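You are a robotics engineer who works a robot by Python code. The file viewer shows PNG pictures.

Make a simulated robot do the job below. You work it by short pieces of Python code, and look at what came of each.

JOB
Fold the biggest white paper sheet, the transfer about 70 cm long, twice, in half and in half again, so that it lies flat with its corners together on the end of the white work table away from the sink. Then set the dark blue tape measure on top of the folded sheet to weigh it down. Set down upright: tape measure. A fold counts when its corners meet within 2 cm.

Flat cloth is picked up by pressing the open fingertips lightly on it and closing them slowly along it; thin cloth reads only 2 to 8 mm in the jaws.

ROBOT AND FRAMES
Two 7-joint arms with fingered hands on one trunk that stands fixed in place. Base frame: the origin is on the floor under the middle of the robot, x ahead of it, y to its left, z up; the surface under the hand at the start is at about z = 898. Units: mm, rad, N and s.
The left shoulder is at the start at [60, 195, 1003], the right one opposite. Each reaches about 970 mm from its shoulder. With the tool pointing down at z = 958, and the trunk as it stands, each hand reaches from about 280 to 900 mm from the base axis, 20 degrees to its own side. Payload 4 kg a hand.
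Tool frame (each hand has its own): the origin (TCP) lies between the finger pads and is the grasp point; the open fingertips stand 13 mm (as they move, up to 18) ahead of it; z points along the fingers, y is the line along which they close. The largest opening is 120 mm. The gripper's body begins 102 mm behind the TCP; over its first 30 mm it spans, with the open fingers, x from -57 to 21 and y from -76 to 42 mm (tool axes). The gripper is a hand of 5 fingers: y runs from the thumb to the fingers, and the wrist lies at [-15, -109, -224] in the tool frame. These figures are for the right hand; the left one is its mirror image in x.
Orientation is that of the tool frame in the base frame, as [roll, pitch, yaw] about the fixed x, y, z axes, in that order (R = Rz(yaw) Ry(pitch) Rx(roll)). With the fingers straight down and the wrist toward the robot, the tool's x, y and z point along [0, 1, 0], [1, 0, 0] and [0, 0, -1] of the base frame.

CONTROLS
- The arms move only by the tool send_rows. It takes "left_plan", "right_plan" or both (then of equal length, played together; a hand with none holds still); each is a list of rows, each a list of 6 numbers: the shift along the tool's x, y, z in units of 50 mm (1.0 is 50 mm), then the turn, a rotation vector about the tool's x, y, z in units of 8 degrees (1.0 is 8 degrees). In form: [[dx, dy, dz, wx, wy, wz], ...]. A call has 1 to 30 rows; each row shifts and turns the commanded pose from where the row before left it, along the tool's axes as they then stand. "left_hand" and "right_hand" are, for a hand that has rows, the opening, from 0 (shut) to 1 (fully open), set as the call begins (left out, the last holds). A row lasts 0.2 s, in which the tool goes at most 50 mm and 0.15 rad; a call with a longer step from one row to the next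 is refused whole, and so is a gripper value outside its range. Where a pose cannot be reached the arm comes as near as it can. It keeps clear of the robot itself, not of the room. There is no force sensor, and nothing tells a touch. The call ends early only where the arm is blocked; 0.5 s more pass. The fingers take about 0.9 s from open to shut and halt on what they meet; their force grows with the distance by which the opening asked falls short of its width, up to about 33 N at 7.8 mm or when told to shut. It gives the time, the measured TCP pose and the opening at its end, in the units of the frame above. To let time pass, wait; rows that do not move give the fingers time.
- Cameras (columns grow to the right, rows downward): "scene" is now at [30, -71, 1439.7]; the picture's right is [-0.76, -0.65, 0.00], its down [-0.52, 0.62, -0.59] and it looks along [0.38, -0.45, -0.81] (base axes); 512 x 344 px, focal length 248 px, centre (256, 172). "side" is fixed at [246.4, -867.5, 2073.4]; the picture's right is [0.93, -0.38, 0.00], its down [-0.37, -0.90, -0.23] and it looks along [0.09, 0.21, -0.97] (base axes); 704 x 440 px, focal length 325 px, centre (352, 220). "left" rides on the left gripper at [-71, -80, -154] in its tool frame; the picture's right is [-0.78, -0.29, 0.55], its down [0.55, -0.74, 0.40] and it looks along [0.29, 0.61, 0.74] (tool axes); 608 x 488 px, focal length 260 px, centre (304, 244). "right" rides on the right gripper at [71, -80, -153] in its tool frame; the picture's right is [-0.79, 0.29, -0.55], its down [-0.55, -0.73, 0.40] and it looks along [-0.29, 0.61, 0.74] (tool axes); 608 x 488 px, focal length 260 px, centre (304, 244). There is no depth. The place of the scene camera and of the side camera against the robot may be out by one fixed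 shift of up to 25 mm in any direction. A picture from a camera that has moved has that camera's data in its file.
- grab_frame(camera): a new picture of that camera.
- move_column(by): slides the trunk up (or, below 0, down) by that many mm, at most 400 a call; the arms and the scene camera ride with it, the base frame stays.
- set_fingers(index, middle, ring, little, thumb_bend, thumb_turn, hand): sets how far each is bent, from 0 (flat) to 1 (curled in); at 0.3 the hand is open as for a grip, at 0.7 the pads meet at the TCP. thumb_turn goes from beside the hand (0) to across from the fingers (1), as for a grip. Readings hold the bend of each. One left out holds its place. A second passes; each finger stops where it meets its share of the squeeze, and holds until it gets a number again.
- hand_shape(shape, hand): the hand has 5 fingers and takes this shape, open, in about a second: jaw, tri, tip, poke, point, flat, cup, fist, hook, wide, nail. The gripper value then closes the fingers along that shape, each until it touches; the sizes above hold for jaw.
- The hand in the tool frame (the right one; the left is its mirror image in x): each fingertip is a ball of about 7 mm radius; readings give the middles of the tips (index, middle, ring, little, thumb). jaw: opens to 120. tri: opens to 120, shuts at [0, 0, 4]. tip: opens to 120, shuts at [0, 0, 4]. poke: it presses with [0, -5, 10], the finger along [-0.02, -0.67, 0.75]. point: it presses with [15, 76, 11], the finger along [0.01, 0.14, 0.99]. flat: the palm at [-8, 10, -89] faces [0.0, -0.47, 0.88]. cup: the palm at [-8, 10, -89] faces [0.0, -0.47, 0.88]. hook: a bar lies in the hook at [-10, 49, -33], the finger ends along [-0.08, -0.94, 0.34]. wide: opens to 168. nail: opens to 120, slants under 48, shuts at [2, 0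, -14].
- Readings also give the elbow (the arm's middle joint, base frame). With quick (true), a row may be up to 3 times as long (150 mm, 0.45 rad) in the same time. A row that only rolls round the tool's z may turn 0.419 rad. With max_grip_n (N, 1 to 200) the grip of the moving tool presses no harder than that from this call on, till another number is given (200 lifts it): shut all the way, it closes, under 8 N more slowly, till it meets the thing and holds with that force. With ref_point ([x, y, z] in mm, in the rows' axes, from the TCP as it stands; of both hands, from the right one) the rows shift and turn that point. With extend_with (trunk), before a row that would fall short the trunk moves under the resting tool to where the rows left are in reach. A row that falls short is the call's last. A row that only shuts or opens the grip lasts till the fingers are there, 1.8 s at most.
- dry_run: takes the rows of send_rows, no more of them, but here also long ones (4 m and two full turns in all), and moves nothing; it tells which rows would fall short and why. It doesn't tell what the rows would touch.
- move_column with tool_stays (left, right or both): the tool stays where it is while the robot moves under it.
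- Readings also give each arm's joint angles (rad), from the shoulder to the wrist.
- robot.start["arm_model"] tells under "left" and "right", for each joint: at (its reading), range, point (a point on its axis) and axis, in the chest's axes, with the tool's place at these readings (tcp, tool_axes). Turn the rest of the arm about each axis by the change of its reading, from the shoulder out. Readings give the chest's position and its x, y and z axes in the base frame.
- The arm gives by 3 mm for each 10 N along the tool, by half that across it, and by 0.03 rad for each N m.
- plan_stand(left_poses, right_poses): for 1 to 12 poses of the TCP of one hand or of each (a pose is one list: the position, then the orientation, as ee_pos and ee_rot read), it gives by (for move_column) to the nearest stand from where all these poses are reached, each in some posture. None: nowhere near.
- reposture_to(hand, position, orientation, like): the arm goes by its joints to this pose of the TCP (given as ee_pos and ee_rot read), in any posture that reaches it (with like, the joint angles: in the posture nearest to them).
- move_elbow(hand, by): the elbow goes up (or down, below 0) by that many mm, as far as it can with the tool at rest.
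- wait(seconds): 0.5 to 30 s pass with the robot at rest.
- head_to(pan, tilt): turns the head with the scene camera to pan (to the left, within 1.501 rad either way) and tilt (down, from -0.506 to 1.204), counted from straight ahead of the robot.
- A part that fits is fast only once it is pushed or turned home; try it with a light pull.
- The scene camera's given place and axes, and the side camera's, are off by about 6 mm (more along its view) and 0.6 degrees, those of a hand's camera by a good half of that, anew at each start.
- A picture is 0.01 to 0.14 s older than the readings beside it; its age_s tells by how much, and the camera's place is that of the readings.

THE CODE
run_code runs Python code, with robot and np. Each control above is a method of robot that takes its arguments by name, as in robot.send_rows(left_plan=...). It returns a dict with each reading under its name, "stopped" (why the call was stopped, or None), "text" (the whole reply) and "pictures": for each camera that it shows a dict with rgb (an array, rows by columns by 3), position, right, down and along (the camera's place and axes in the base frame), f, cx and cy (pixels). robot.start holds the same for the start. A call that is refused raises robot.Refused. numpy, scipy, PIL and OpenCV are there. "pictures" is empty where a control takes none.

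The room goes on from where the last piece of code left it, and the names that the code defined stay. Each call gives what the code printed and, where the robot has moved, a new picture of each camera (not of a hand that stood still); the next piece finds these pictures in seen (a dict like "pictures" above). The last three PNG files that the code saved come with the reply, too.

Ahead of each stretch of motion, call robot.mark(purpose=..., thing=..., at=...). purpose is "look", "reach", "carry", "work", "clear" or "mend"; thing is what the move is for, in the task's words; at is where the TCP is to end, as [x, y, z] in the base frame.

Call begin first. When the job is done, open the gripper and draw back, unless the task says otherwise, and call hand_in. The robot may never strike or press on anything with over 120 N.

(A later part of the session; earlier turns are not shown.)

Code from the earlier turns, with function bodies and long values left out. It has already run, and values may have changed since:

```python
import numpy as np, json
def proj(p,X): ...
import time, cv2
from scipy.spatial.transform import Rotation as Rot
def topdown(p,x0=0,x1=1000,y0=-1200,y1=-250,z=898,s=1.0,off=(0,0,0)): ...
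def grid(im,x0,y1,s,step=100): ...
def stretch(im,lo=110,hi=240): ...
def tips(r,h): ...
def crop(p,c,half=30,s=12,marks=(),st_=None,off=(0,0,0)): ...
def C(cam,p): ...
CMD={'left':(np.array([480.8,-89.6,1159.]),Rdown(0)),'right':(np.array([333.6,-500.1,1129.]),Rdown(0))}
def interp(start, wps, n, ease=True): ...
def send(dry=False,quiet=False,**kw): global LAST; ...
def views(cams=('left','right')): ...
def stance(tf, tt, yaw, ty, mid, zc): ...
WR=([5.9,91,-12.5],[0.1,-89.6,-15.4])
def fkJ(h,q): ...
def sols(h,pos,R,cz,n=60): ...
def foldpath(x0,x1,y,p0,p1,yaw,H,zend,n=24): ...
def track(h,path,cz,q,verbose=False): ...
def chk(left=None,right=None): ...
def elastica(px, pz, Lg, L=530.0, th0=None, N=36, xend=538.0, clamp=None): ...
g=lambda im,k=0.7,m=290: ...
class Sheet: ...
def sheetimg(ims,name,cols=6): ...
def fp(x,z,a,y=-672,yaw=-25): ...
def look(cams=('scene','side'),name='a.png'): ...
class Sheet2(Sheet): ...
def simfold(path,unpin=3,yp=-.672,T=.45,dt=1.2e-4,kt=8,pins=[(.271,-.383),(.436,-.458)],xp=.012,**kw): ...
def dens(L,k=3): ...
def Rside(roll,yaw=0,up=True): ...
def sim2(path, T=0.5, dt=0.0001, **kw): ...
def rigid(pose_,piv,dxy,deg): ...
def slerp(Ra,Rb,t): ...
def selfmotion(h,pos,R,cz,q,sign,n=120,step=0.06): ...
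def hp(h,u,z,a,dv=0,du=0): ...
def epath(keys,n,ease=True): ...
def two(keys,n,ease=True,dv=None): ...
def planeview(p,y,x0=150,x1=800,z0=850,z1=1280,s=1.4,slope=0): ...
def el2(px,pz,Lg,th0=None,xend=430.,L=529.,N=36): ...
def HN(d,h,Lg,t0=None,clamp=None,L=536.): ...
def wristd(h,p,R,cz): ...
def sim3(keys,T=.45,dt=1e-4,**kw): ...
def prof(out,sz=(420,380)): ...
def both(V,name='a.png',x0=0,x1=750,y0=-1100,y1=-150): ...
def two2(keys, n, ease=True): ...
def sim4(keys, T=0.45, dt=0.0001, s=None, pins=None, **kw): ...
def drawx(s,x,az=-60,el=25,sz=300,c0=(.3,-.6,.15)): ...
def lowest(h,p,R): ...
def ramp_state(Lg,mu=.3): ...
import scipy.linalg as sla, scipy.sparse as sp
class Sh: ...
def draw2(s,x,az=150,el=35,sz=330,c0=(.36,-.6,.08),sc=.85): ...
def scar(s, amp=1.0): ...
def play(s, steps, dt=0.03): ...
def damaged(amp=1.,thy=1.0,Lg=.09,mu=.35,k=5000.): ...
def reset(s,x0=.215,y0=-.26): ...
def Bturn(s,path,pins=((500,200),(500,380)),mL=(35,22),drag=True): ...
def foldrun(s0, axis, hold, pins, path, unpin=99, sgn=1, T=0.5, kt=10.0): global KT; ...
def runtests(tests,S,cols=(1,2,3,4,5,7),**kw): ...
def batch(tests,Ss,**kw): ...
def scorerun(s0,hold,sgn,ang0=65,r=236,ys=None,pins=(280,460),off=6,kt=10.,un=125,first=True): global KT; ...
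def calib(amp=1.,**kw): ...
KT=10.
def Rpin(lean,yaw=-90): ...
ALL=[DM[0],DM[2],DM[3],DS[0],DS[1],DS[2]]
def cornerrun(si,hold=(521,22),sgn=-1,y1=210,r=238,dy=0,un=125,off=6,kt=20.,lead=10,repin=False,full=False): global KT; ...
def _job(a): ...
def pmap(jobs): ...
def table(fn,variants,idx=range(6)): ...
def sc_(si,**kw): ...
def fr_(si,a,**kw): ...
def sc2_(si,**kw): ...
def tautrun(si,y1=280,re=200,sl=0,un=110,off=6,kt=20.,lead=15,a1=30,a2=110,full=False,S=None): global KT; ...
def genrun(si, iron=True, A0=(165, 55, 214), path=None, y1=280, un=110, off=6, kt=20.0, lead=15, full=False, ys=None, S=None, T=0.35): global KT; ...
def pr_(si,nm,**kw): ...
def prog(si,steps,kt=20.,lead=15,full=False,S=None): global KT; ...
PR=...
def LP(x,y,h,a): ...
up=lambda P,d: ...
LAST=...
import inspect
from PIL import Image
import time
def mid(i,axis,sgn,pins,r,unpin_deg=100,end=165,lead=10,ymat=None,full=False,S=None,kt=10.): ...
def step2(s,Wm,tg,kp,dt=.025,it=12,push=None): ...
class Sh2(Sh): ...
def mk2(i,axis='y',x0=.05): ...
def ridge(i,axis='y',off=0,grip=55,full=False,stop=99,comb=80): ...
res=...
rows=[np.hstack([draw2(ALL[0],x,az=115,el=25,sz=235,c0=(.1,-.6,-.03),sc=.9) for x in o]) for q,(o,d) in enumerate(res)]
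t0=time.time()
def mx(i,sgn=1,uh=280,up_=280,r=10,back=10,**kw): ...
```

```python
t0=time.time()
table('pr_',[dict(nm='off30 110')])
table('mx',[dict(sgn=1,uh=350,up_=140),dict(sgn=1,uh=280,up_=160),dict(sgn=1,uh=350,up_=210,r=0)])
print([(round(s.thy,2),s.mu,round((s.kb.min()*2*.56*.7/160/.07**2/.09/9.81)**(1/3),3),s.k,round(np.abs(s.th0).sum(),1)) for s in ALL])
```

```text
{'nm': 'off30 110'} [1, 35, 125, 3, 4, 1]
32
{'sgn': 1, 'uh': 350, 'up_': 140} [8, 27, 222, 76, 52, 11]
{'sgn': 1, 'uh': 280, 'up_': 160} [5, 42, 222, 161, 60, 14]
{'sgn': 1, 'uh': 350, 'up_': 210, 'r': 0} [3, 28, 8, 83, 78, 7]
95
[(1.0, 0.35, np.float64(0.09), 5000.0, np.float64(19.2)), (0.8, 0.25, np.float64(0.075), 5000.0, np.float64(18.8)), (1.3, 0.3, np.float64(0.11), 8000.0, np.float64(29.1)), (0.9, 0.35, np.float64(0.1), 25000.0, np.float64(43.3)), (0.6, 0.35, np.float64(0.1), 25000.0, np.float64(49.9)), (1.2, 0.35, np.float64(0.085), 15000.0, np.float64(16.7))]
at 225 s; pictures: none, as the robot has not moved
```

```python
def under(s,xy):
    # material point of the highest triangle over xy (mm)
    P=s.x[s.T]*1e3;best=None
    A=np.concatenate([P[:,:,:2].transpose(0,2,1),np.ones((len(P),1,3))],1);ok=np.abs(np.linalg.det(A))>50
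    w=np.full((len(P),3),-9.);w[ok]=np.linalg.solve(A[ok],np.tile(np.r_[xy,1.],(ok.sum(),1))[:,:,None])[:,:,0]
    k=np.where(w.min(1)>-1e-6)[0]
    if not len(k): return None,0
    z=(w[k]*P[k,:,2]).sum(1);q=k[np.argmin(z)];return w[q]@s.U[s.T[q]]*1e3,z.min()
def prog2(si,steps,kt=20.,lead=15,full=False,S=None,hold=(521,22)):
    global KT;KT=kt;s=reset(S or ALL[si]);P={};outs=[];g=0;n=0;log=[]
    def frame():
        pa,pb=(s.bary(np.array([.07,y]))@s.x*1e3 for y in (.28,.63));e2=(pb-pa)*[1,1,0];e2/=np.linalg.norm(e2);e1=np.array([-e2[1],e2[0],0]);return pa*[1,1,0]+e1*208-e2*258,e1,e2
    F=frame();cur=(hold,s.bary(np.array(hold)/1e3)@s.x*1e3,0,(0,-1,0))
    for st in steps:
        if st[0]=='A':
            q=st[1];g1=min(np.degrees(np.arctan2(q[2],q[0]))+lead,165);cur=(hold,F[0]+F[1]*q[0]+F[2]*q[1]+[0,0,q[2]],g1,(0,-1,0));o=play(s,[(st[2] if len(st)>2 else .35,{**P,'h':cur+(g,)})]);g=g1
        elif st[0]=='pat':
            play(s,[(.25,{'h':cur+(g,)})]);F=frame();P={};H={};zz=[]
            for y,b in zip(st[1:3],st[3:5] if len(st)>3 else (10,10)):
                xy=(F[0]+F[2]*(y-22)-F[1]*b)[:2];m,z=under(s,xy)
                if m is None: continue
                n+=1;P['pin%d'%n]=(m,);H['q%d'%n]=(m,np.r_[xy,0]);zz.append((int(m[0]),int(z)))
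            log.append(zz);o=play(s,[(.3,{**H,'h':cur+(g,)}),(.12,{**P,'h':cur+(g,)})])
        elif st[0]=='slide':
            F=frame()
            for y in np.arange(st[1],st[2],30*np.sign(st[2]-st[1])):
                H={}
                for d in st[3]:
                    m,z=under(s,(F[0]+F[2]*(y-d-22)-F[1]*8)[:2])
                    if m is not None: n+=1;H['pin%d'%n]=(m,)
                o=play(s,[(.12,{**H,'h':cur+(g,)})])
            P={}
        else: P={};continue
        outs.append(o[-1])
    X=s.x.reshape(9,11,3)*1e3;d=np.linalg.norm((X-X[::-1])[...,:2],axis=2)
    return (outs,d.mean(),log) if full else int(d.mean())
END=[('A',(90,25,228)),('A',(0,10,236)),('A',(-80,0,222)),('free',),('A',(-160,0,170)),('A',(-238,0,25)),('A',(-238,0,25))]
P2={'pats':[('pat',280,460),('A',(148,50,196),.6),('pat',140,320),('pat',260,440),('pat',380,560),('pat',500,680),('pat',280,460,18,35)]+END,
 'slide1':[('pat',280,460),('A',(148,50,196),.6),('slide',140,690,(0,)),('pat',280,460,18,35)]+END,
 'slide2':[('pat',280,460),('A',(148,50,196),.6),('slide',205,690,(0,134)),('pat',280,460,18,35)]+END}
def p2(si,nm,**kw): return prog2(si,P2[nm],**kw)
t0=time.time();table('p2',[dict(nm=n) for n in P2])
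```

```text
{'nm': 'pats'} [1, 39, 4, 2, 124, 1]
{'nm': 'slide1'} [1, 63, 121, 2, 1, 1]
{'nm': 'slide2'} [0, 2, 62, 2, 8, 1]
89
at 225 s; pictures: none, as the robot has not moved
```

```python
res=pmap([('p2',(0,),dict(nm='pats',full=True)),('p2',(1,),dict(nm='pats',full=True)),('p2',(4,),dict(nm='pats',full=True)),('p2',(2,),dict(nm='slide2',full=True))])
for r_ in res: print(round(r_[1]),r_[2])
rows=[]
for o,d,_ in res:
    sel=[1,3,5,6,8,9,10,12] if len(o)>11 else [1,2,3,4,5,6,7,9]
    rows.append(np.hstack([draw2(ALL[0],o[q],az=140,el=30,sz=235,c0=(.45,-.6,.08),sc=.8) for q in sel]))
Image.fromarray(np.vstack(rows)).save('s3.png')
```

```text
1 [[(269, 1), (268, 0)], [(265, 16), (270, 9)], [(270, 3), (270, 7)], [(269, 1), (269, 16)], [(268, 0), (267, 4)], [(262, 3), (243, 0)]]
40 [[(268, 0), (268, 0)], [(268, 7), (267, 2)], [(268, 3), (267, 6)], [(267, 3), (272, 34)], [(268, 0), (268, 18)], [(260, 3), (243, 0)]]
124 [[(272, 5), (270, 2)], [(269, 64), (282, 34)], [(275, 9), (275, 12)], [(277, 32), (269, 28)], [(271, 3), (267, 32)], [(261, 4), (244, 6)]]
62 [[(270, 3), (268, 3)], [(260, 4), (243, 0)]]
at 225 s; pictures: s3.png
```

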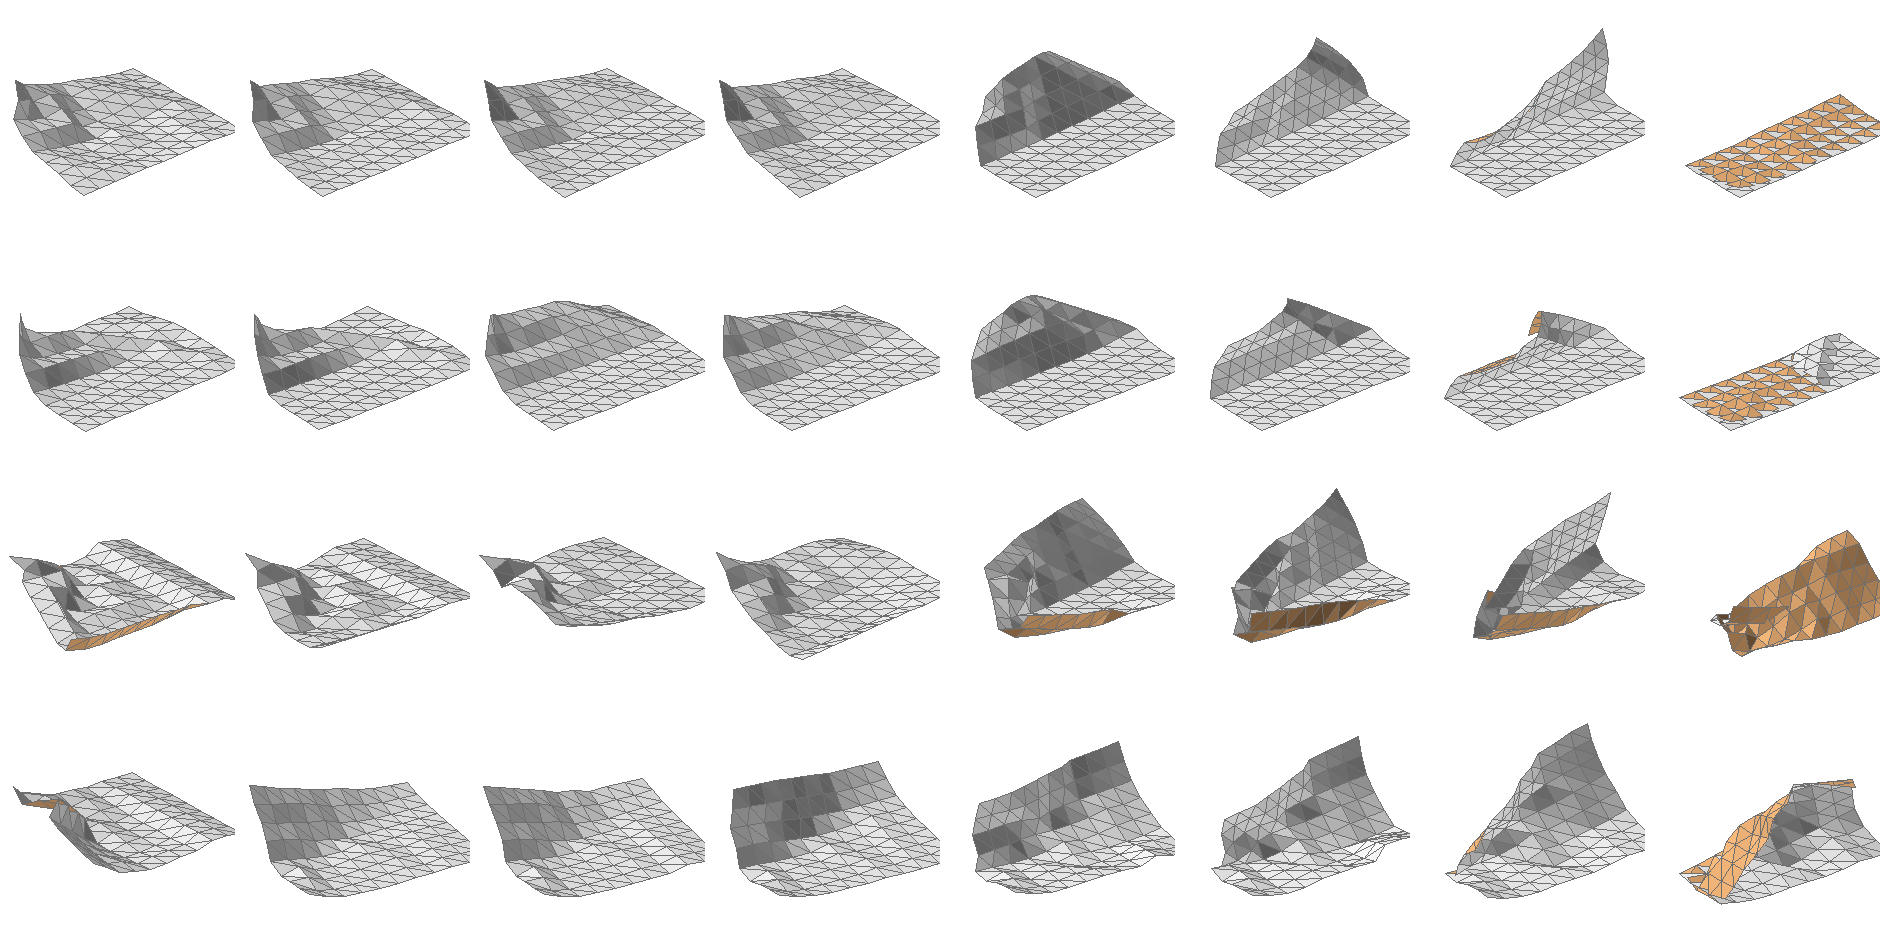

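```python
def avg(cam,n=6):
    P=[robot.grab_frame(camera=cam)['pictures'][cam] for _ in range(n)];p=dict(P[-1]);p['rgb']=np.mean([q['rgb'] for q in P],0).round().astype(np.uint8);return p
def hpf(p,x0,x1,y0,y1,s=1.5,z=899,gain=6,marks=(),step=50,sig=14):
    im=topdown(p,x0,x1,y0,y1,z=z,s=s).astype(float);g=im.mean(2);m=(g>90).astype(float)
    bl=cv2.GaussianBlur(g*m,(0,0),sig*s)/np.maximum(cv2.GaussianBlur(m,(0,0),sig*s),1e-3)
    o=np.clip(150+gain*(g-bl),0,255)*m+g*(1-m);o=np.ascontiguousarray(np.repeat(o[:,:,None],3,2).astype(np.uint8));o=grid(o,x0,y1,s,step)
    for X in marks: cv2.drawMarker(o,(int((X[0]-x0)*s),int((y1-X[1])*s)),(0,0,255),cv2.MARKER_TILTED_CROSS,9,1)
    return o
S_=avg('side');Image.fromarray(hpf(C('side',S_),0,750,-1080,-220,1.3,gain=9)).save('m1.png')
print(np.round(tips(LAST,'left'),1)[[0,4]])
for q in (1,3):
    o=res[q][0];sel=(8,9) if len(o)>11 else (5,6)
for nm_,(o,d,_) in zip('0142',res):
    for q in ((8,9) if len(o)>11 else (5,6)):
        X=o[q].reshape(9,11,3)*1e3;b=X[4,4];print(nm_,q,[(int(p[0]-b[0]),int(p[2])) for p in X[5:,4]])
```

```text
[[ 537.8 -282.6  921.5]
 [ 536.6 -282.8  913.2]]
0 8 [(23, 64), (42, 131), (58, 199), (86, 263)]
0 9 [(-11, 68), (-24, 136), (-43, 204), (-49, 273)]
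1 8 [(26, 64), (52, 129), (46, 199), (96, 246)]
1 9 [(-9, 69), (-23, 137), (-57, 199), (-53, 268)]
4 8 [(32, 68), (54, 134), (63, 203), (112, 249)]
4 9 [(4, 74), (0, 143), (-16, 211), (7, 276)]
2 5 [(56, 45), (44, 114), (53, 183), (63, 252)]
2 6 [(47, 59), (17, 122), (7, 192), (-3, 261)]
at 227 s; pictures: m1.png
```

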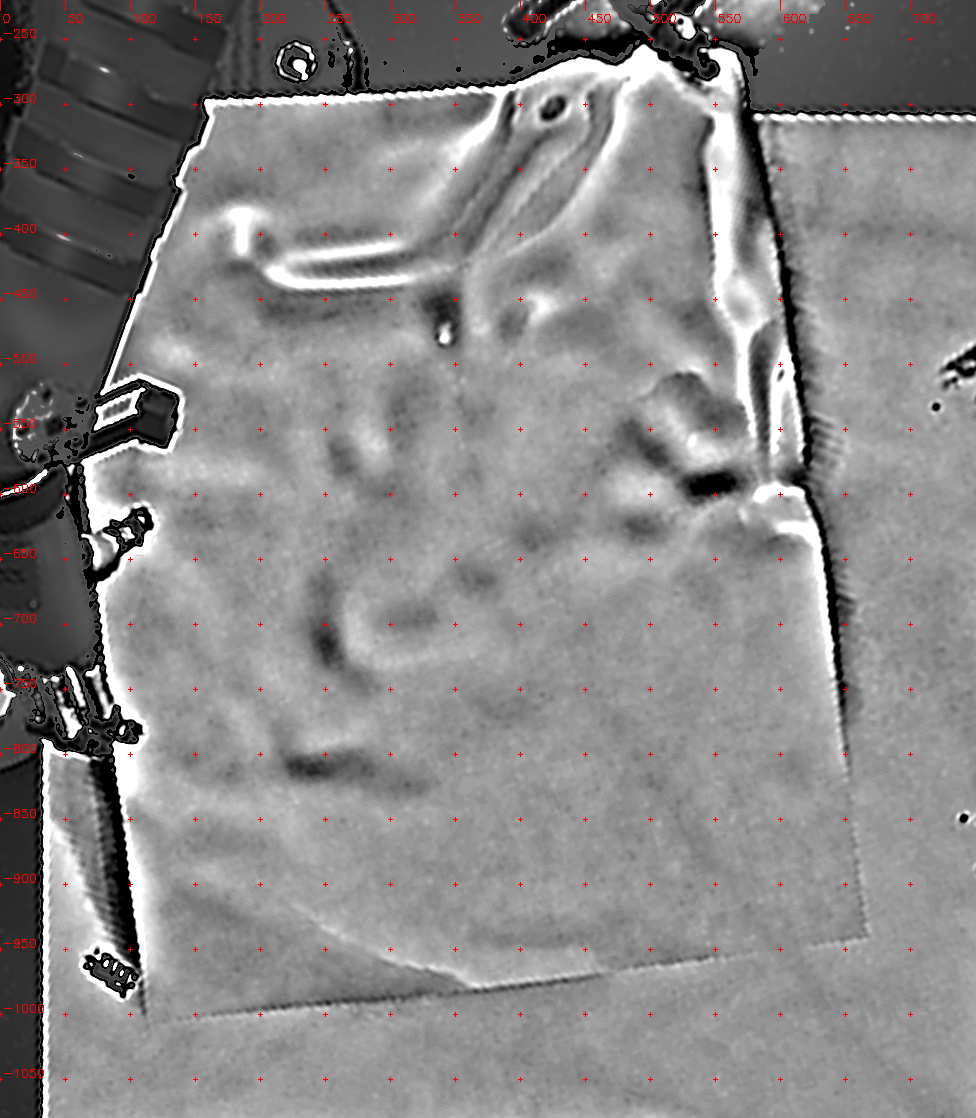

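```python
L_=avg('left',8);N_=avg('scene',6)
pl,ps,pn=C('left',L_),C('side',S_),C('scene',N_);T_=tips(LAST,'left')[[0,4]]
ims=[crop(pl,proj(pl,T_[1]),75,4,marks=T_,st_=(10,130)),crop(ps,proj(ps,T_[0]),25,12,marks=T_),crop(pn,proj(pn,T_[0]),25,12,marks=T_)]
Image.fromarray(np.hstack(ims)).save('m2.png')
```

```text
at 231 s; pictures: m2.png
```

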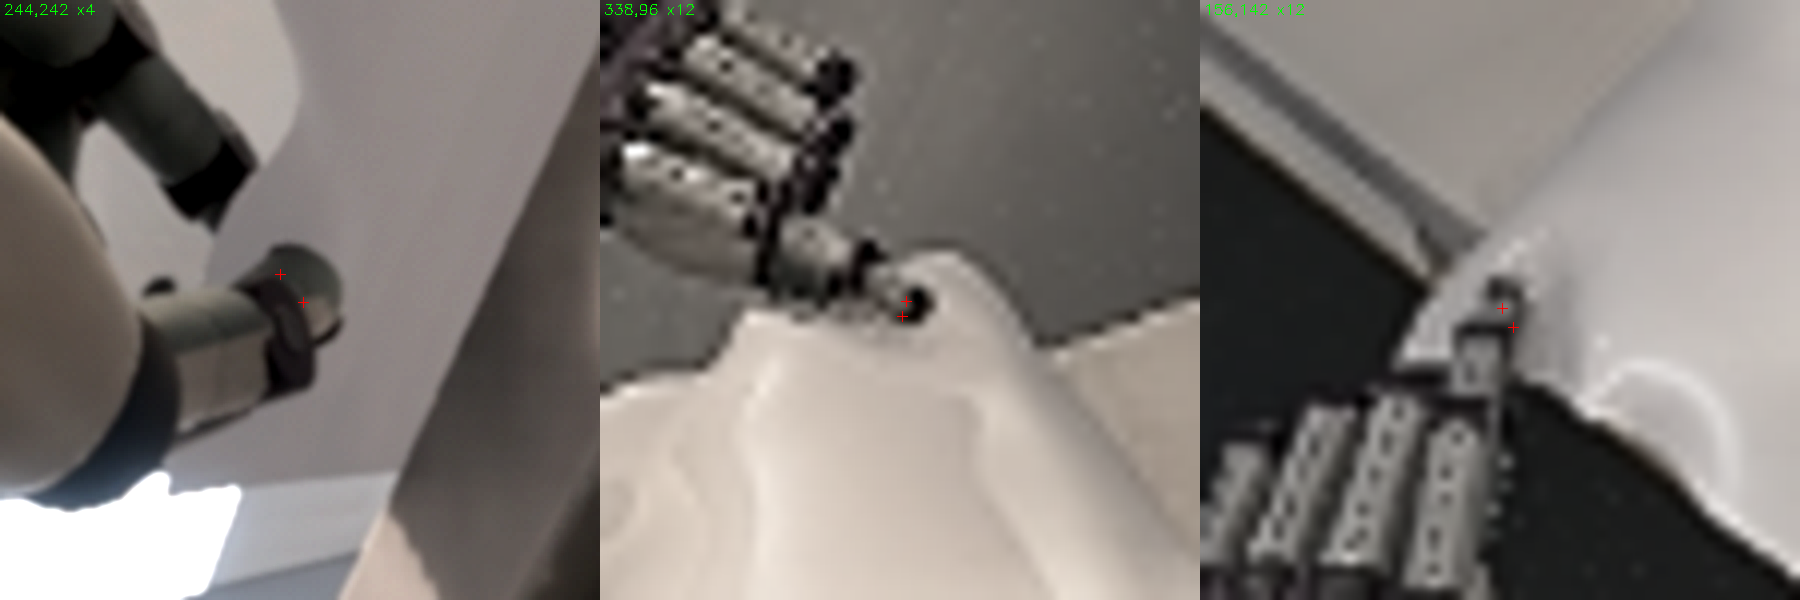

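```python
mid0=np.array([337.2,-646.2])
PIN0=stance(*WR,-83.5,12,mid0,902.8)
path=interp(CMD['right'],[up(PIN0,110),up(PIN0,35)],11)
print(chk(right=path+[PIN0]))
robot.mark(purpose='reach',thing='white paper sheet',at=list(map(float,PIN0[0])))
r=robot.hand_shape(shape='wide',hand='right');print(r['right_bend'],r['right_fingertips'])
r=send(right=path)
print(np.round(tips(r,'right'),1))
V=views(['side','scene','right'])
Image.fromarray(np.hstack([hpf(C('side',V['side']),0,750,-1080,-220,1.0,gain=6),np.array(Image.fromarray(stretch(V['right']['rgb'],40,250)).resize((1071,860)))])).save('m3.png')
```

```text
every row is in reach
[0.18, 0.19, 0.18, 0.07, 0.0, 0.98] [[6.4, 89.5, -12.1], [-10.6, 89.7, -12.1], [-26.5, 89.4, -15.1], [-46.7, 89.2, -32.7], [-0.2, -91.0, -14.9]]
t 237.0 stopped None chest 1166.4
right [ 335.8 -644.5  925. ] err [-1.3  1.1  1.5] rot [-0.1 -0.1 -0. ] w 167.9 elbow [329.8, -282.9, 1374.7]
[[ 349.3 -734.6  940.4]
 [ 332.6 -736.4  935.6]
 [ 316.5 -739.3  937.4]
 [ 293.8 -740.4  950.9]
 [ 322.  -553.4  939.6]]
at 237 s; pictures: scene, right, side, m3.png
```

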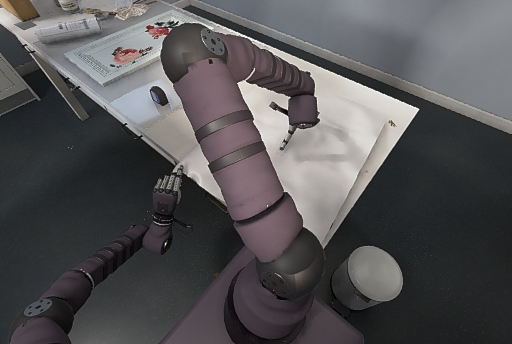

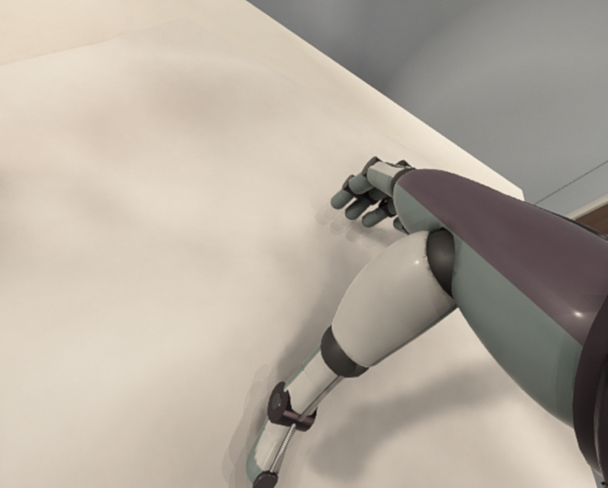

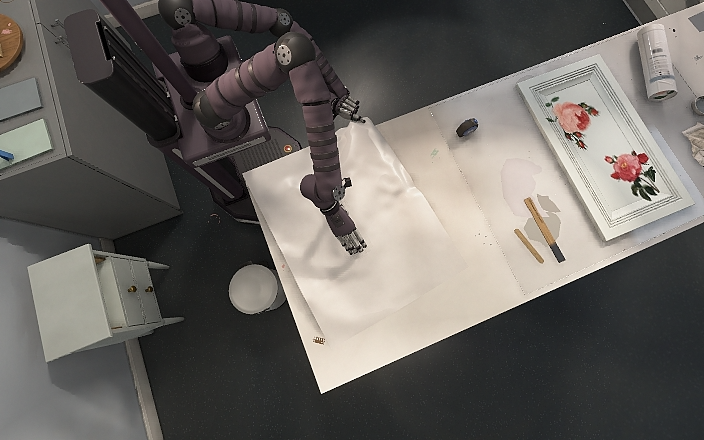

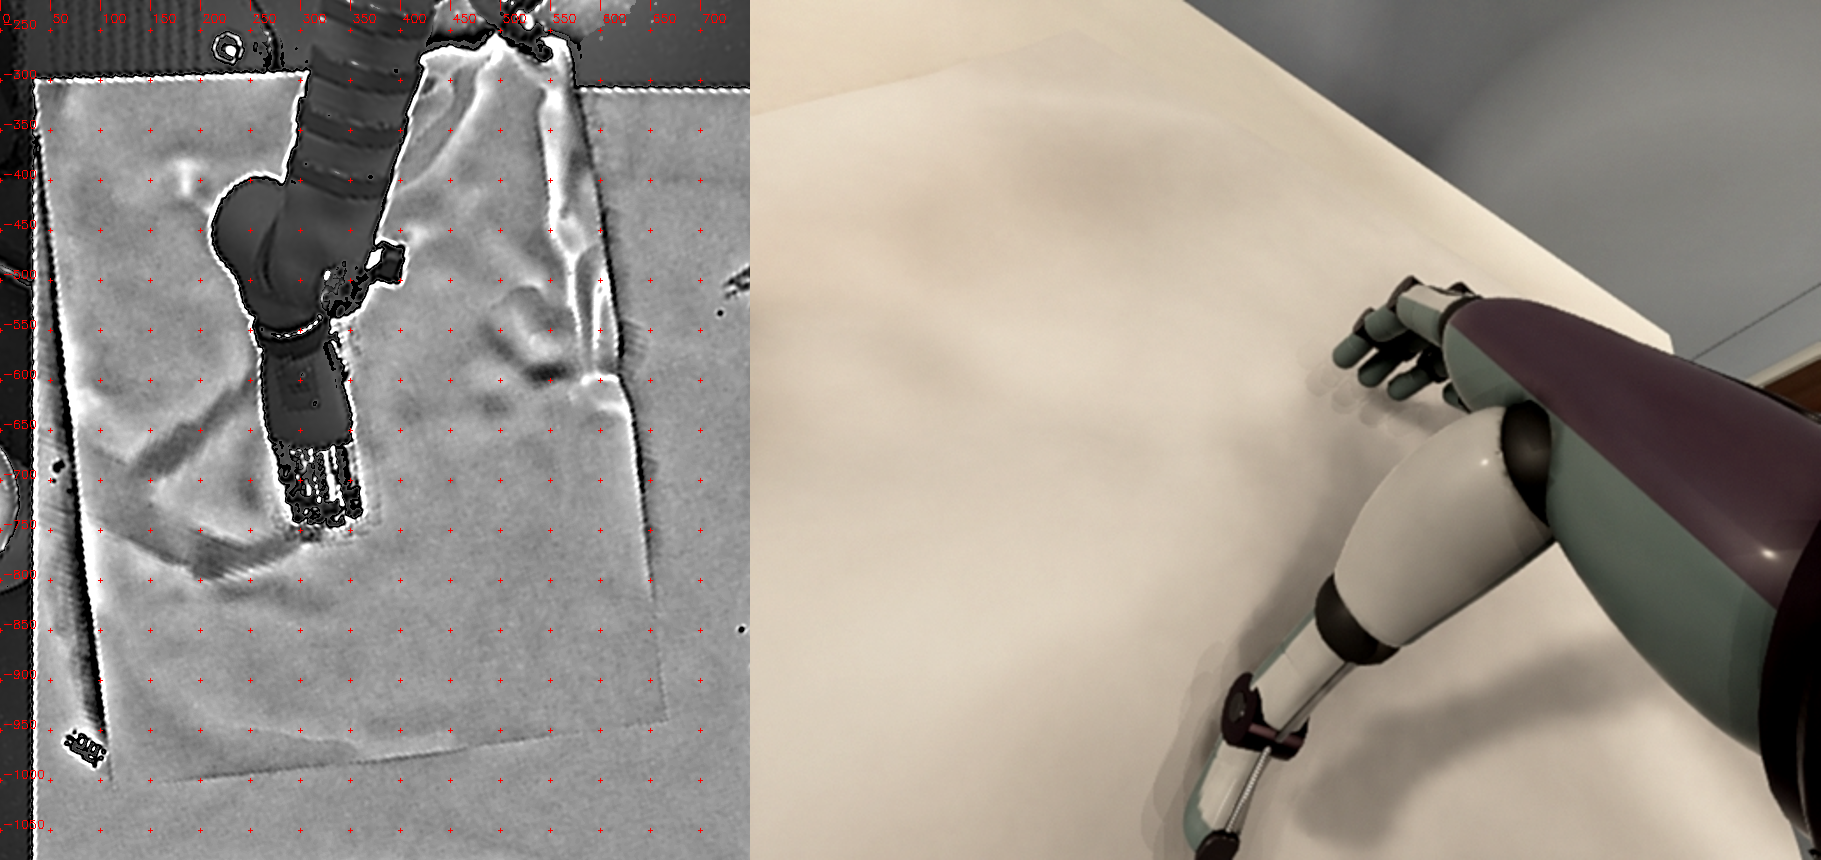

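```python
WM=([-10.6,89.7,-12.1],[-.2,-91,-14.9])
mid0=np.array([333.8,-646.]);PIN0=stance(*WM,-83.5,12,mid0,902.8)
robot.mark(purpose='work',thing='white paper sheet',at=list(map(float,PIN0[0])))
R_=interp(CMD['right'],[PIN0],5)+[PIN0]*4
L_=[CMD['left']]*5+interp(CMD['left'],[LP(554,-265,18,165)],4)
print(chk(left=L_,right=R_))
r=send(left=L_,right=R_)
print(np.round(tips(r,'right'),1),np.round(tips(r,'left')[[0,4]],1))
def lk(name='m3.png',x0=0,x1=800,y0=-1080,y1=-200,cam='right'):
    global V;V=views(['side','scene','right','left'])
    a=hpf(C('side',V['side']),x0,x1,y0,y1,1.0,gain=5);h=a.shape[0]
    b=np.array(Image.fromarray(stretch(V[cam]['rgb'],40,250)).resize((int(h*608/488),h),Image.BICUBIC))
    Image.fromarray(np.hstack([a,b])).save(name)
lk()
```

```text
every row is in reach
t 239.3 stopped None chest 1166.4
left [ 548.6 -263.7  918.6] err [-2.2 -2.7 -0.6] rot [ 0.3  0.1 -0.3] w 0.1 elbow [377.1, 194.9, 1010.3]
right [ 341.8 -645.5  893.1] err [-0.1  0.6  2.4] rot [-0.3 -0.  -0.2] w 167.9 elbow [350.0, -286.4, 1347.8]
[[ 355.4 -735.2  910.5]
 [ 339.3 -738.   906.7]
 [ 322.6 -740.   907.5]
 [ 299.9 -740.9  920.9]
 [ 329.  -554.4  906.1]] [[ 551.3 -269.6  921.4]
 [ 549.4 -268.6  912.9]]
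at 240 s; pictures: scene, right, left, side, m3.png
```

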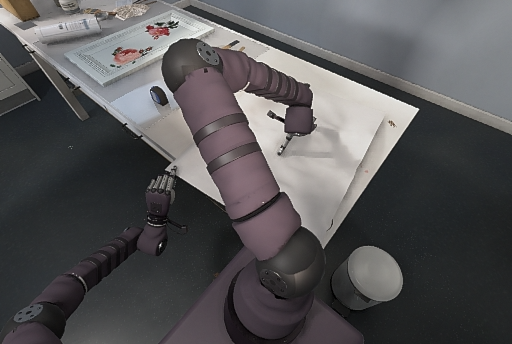

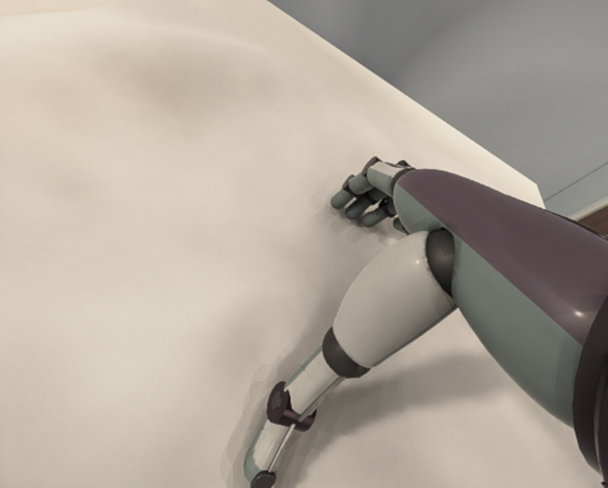

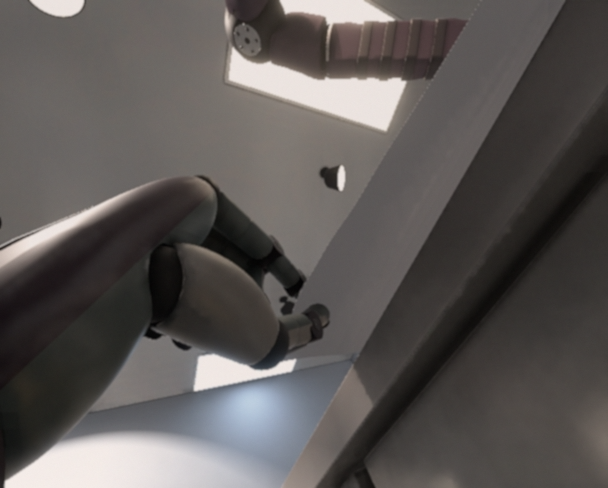

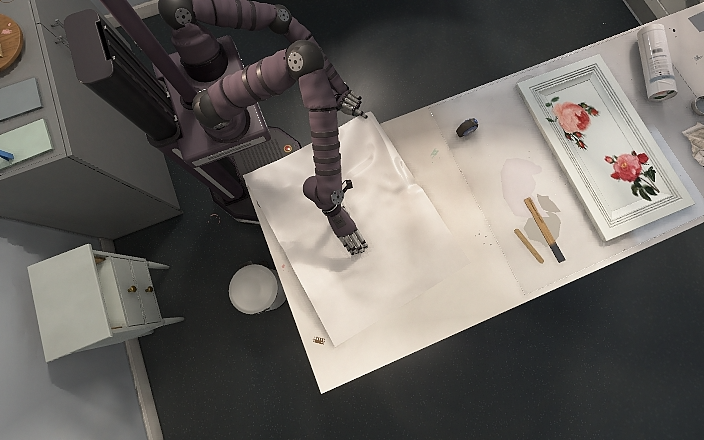

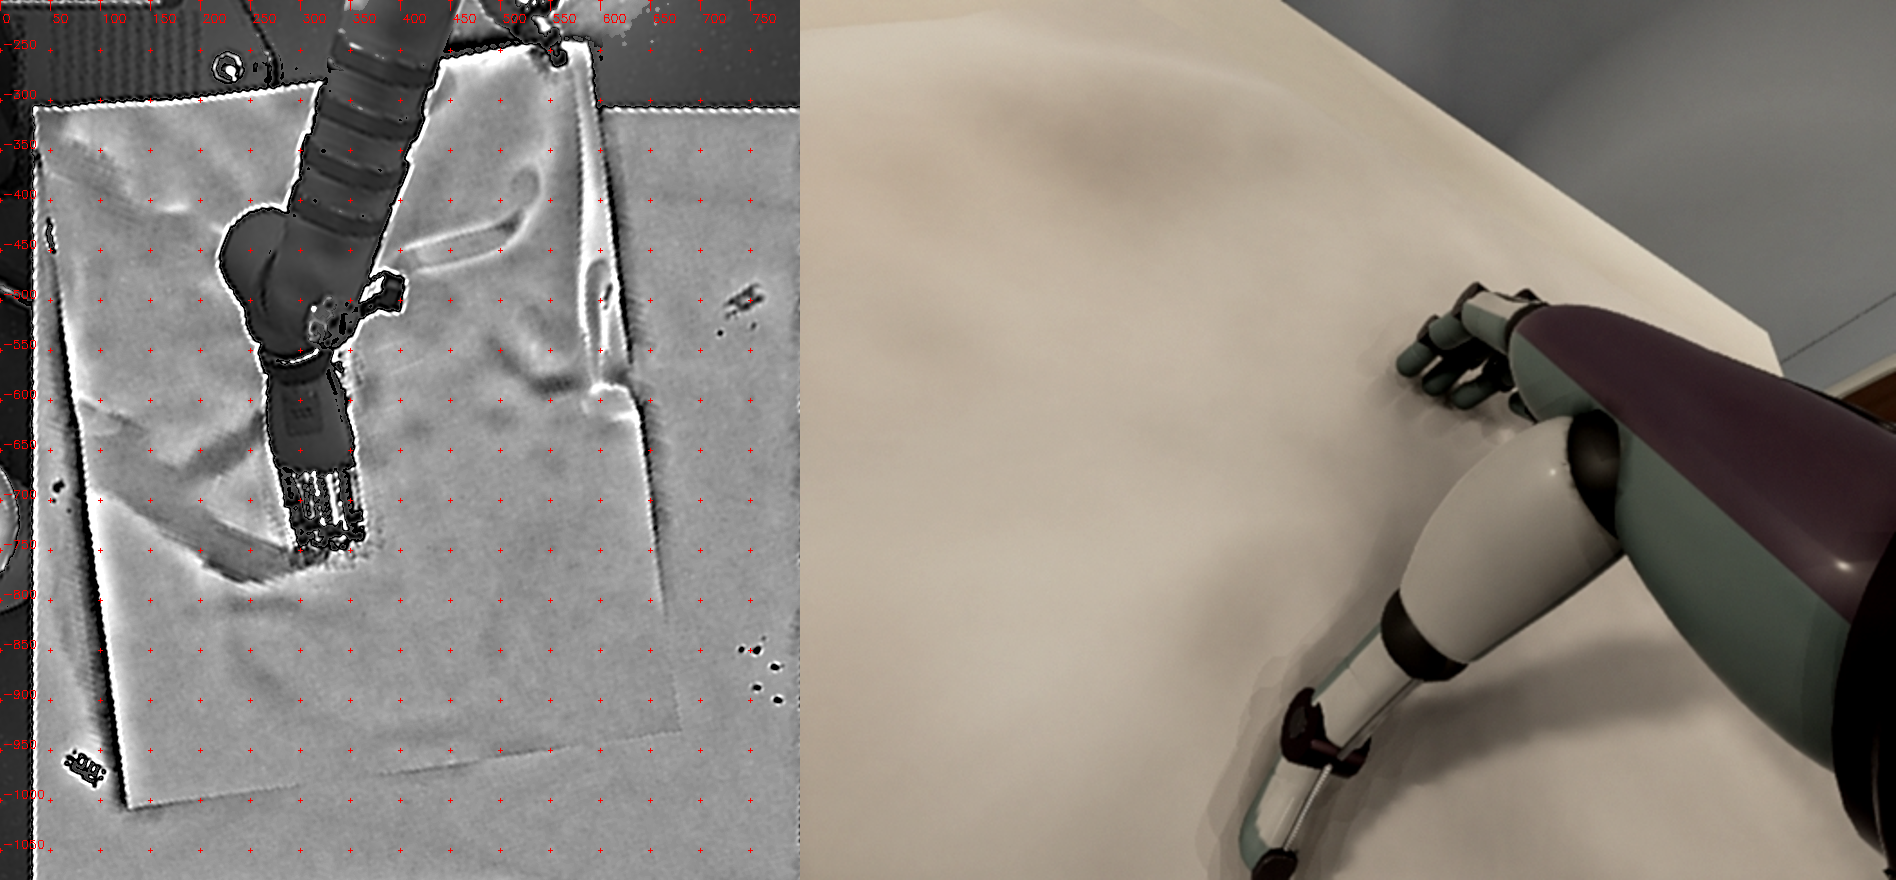

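```python
O0=np.array([309.5,-275.5]);YAW0=7.8
def SA(O,yaw,q,g):
    a=np.radians(yaw);e1=np.array([np.cos(a),np.sin(a)]);e2=np.array([np.sin(a),-np.cos(a)]);p=O+e1*q[0]+e2*(q[1]+20);return LP(p[0],p[1],q[2],180-g)
def SP(P,O_a,y_a,O_b,y_b): return rigid(P,O_a,O_b-O_a,y_b-y_a)
PINa=up(PIN0,-1);O1=np.array([400.,-262.]);L_=[];R_=[];n=14
for k in range(1,n+1):
    t=k/n;t=.5*t+.5*(3*t*t-2*t**3);th=np.radians(4+49*t);rad=243+(245.6-243)*t-10*np.sin(np.pi*t)
    q=(rad*np.cos(th),-3+53*t**1.6,rad*np.sin(th));u=np.clip((243-q[0])/95,0,1);O=O0+(O1-O0)*u;yw=YAW0*(1-u)
    L_.append(SA(O,yw,q,15+53*t));R_.append(SP(PINa,O0,YAW0,O,yw))
print(np.array([p[0] for p in L_]).round(),[round(lowest('left',*p)) for p in L_])
print(chk(left=L_,right=R_))
```

```text
[[ 549. -257.  927.]
 [ 549. -259.  938.]
 [ 549. -262.  951.]
 [ 549. -266.  965.]
 [ 549. -271.  980.]
 [ 549. -277.  996.]
 [ 549. -284. 1011.]
 [ 549. -291. 1027.]
 [ 548. -298. 1041.]
 [ 548. -305. 1055.]
 [ 547. -312. 1068.]
 [ 546. -319. 1078.]
 [ 545. -324. 1087.]
 [ 544. -328. 1094.]] [-165, -157, -148, -138, -126, -113, -99, -84, -69, -53, -39, -25, -14, -5]
every row is in reach
at 241 s; pictures: scene, side
```

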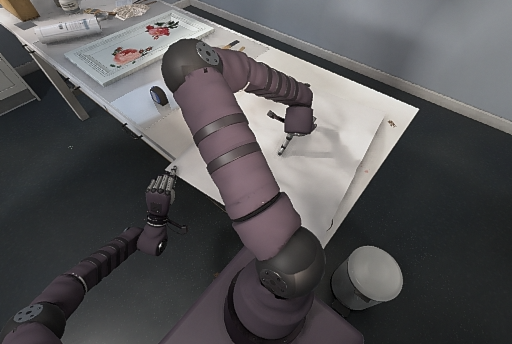

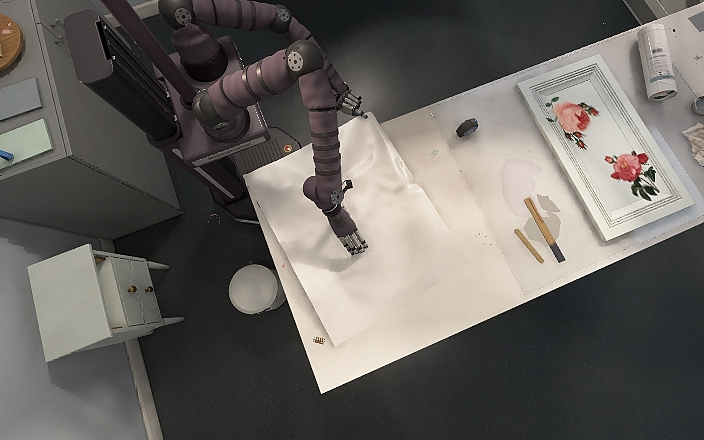

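```python
def lclear(p,R):
    out=[]
    for q,rad in (((15,-109,-224),55),((-71,-80,-154),32),((0,-76,-102),5),((57,-76,-102),5),((57,42,-102),5),((45,40,-60),12),((0,-45,-50),14)):
        X=p+R@np.array(q);out.append(np.hypot(max(X[1]+308,0),max(X[2]-899,0))-rad)
    return round(min(out))
cl=[lclear(*p) for p in L_];print(cl);assert min(cl)>15
robot.mark(purpose='work',thing='white paper sheet',at=list(map(float,L_[-1][0])))
r=send(left=L_,right=R_)
print(np.round(tips(r,'right'),1),np.round(tips(r,'left')[[0,4]],1));lk()
```

```text
[79, 77, 74, 71, 70, 71, 75, 74, 67, 59, 52, 47, 44, 42]
t 244.4 stopped None chest 1166.5
left [ 543.2 -329.7 1094.6] err [-0.9 -1.7  0.8] rot [ 0.  -0.1  0.1] w 0.1 elbow [399.3, 101.8, 1115.6]
right [ 379.  -634.5  894.1] err [-2.9 -1.   4.4] rot [-0.3 -0.2 -0.1] w 167.9 elbow [337.6, -277.6, 1370.1]
[[ 380.2 -725.2  911.5]
 [ 364.2 -725.1  906.9]
 [ 347.1 -725.5  908.6]
 [ 324.5 -723.3  922.1]
 [ 377.8 -543.2  906.6]] [[ 542.4 -335.4 1096.5]
 [ 551.4 -333.4 1093.3]]
at 245 s; pictures: scene, right, left, side, m3.png
```

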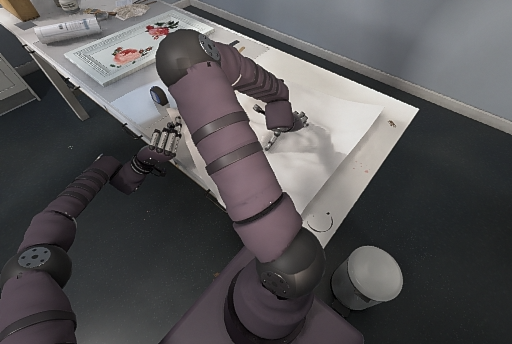

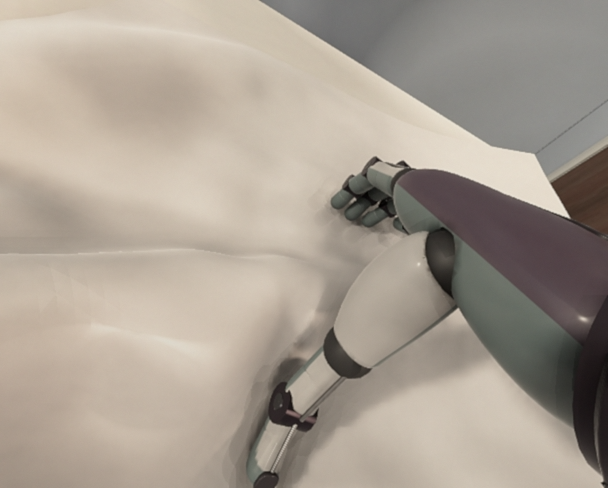

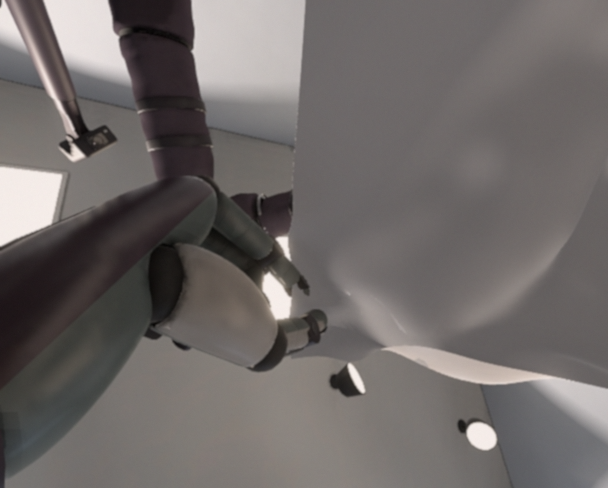

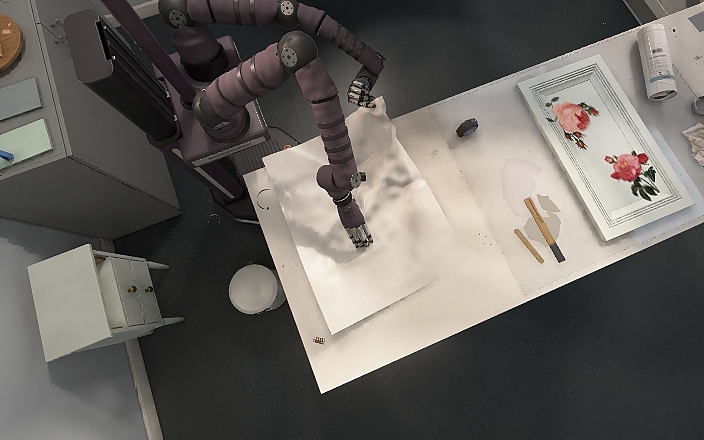

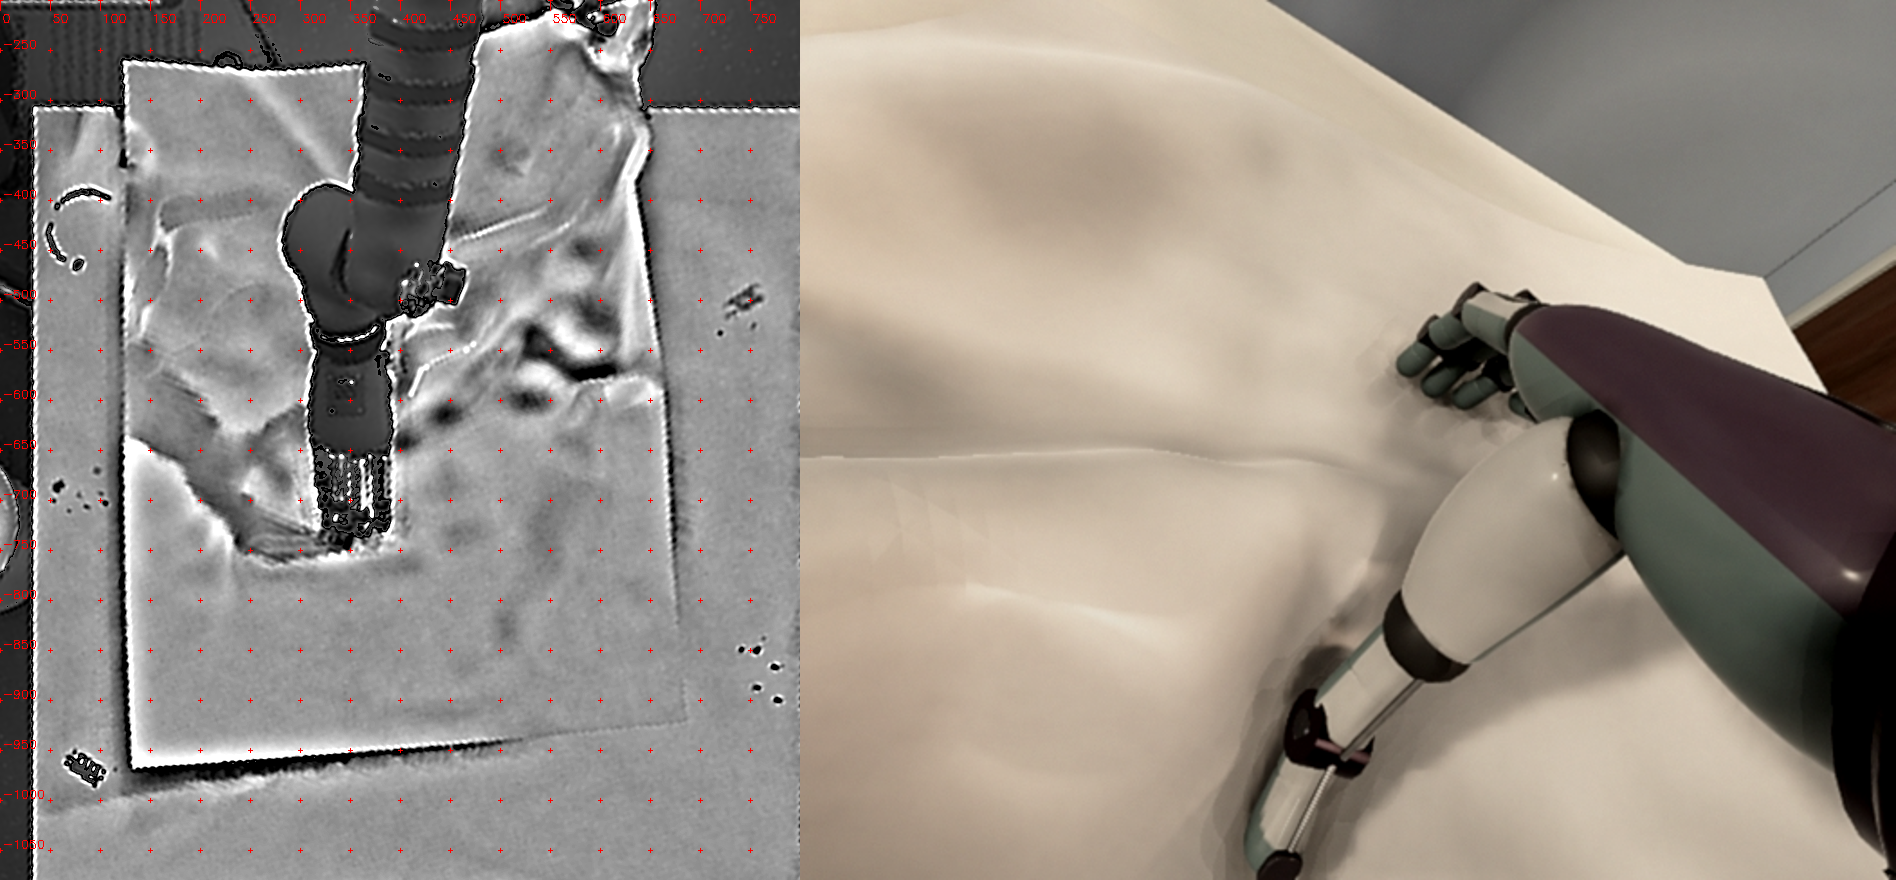

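```python
S_=avg('side',4);N_=avg('scene',4);R1=avg('right',4)
a=np.array(Image.fromarray(stretch(S_['rgb'],110,250)).crop((240,70,490,350)).resize((800,896),Image.BICUBIC))
b=np.array(Image.fromarray(stretch(N_['rgb'],90,250)).crop((150,60,410,260)).resize((1165,896),Image.BICUBIC))
Image.fromarray(np.hstack([a,b])).save('m4.png')
def tr_(i):
    o=prog2(i,[('pat',280,460,18,34),('A',(235,0,60),.2),('A',(195,20,135),.3),('A',(148,50,196),.3),('A',(148,50,196),.3)],full=True)[0];return o[-1]
res=pmap([('tr_',(i,),{}) for i in range(6)])
for x in res: print(np.round(x.reshape(9,11,3)[[0,4,8],:,2]*1e3).astype(int).tolist())
Image.fromarray(np.hstack([draw2(ALL[0],x,az=140,el=30,sz=300,c0=(.45,-.6,.08),sc=.8) for x in res])).save('s4.png')
```

```text
[[0, 0, 4, 11, 18, 19, 14, 10, 10, 3, 0], [54, 38, 24, 12, 0, 22, 1, 0, 3, 0, 0], [236, 196, 155, 125, 93, 68, 54, 39, 28, 13, 0]]
[[0, 0, 0, 0, 0, 0, 0, 2, 6, 12, 21], [27, 16, 10, 5, 1, -1, -1, 14, 34, 0, 12], [236, 182, 125, 88, 61, 35, 14, 4, 0, 0, 0]]
[[0, 0, 0, 0, 0, 0, 2, 2, 22, 16, 0], [37, 24, 15, 6, -1, 28, 3, 0, 25, 16, 0], [241, 197, 168, 136, 105, 79, 59, 26, 21, 8, 0]]
[[47, 32, 16, 4, 0, 7, 10, 14, 20, 9, 0], [56, 82, 37, 16, -2, 25, -2, 12, 37, 9, 0], [213, 181, 140, 98, 70, 43, 30, 15, 4, 0, 0]]
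[[72, 61, 53, 49, 47, 46, 45, 41, 39, 25, 4], [77, 103, 49, 16, 0, 24, 6, -3, 27, 15, 1], [213, 173, 134, 94, 57, 33, 17, 10, 5, 0, 0]]
[[0, 0, 0, 0, 0, 0, 1, 1, 2, 5, 9], [39, 26, 15, 6, -2, 20, 0, 6, 23, 21, 11], [237, 195, 151, 125, 96, 70, 57, 39, 23, 10, 0]]
at 245 s; pictures: m4.png, s4.png
```

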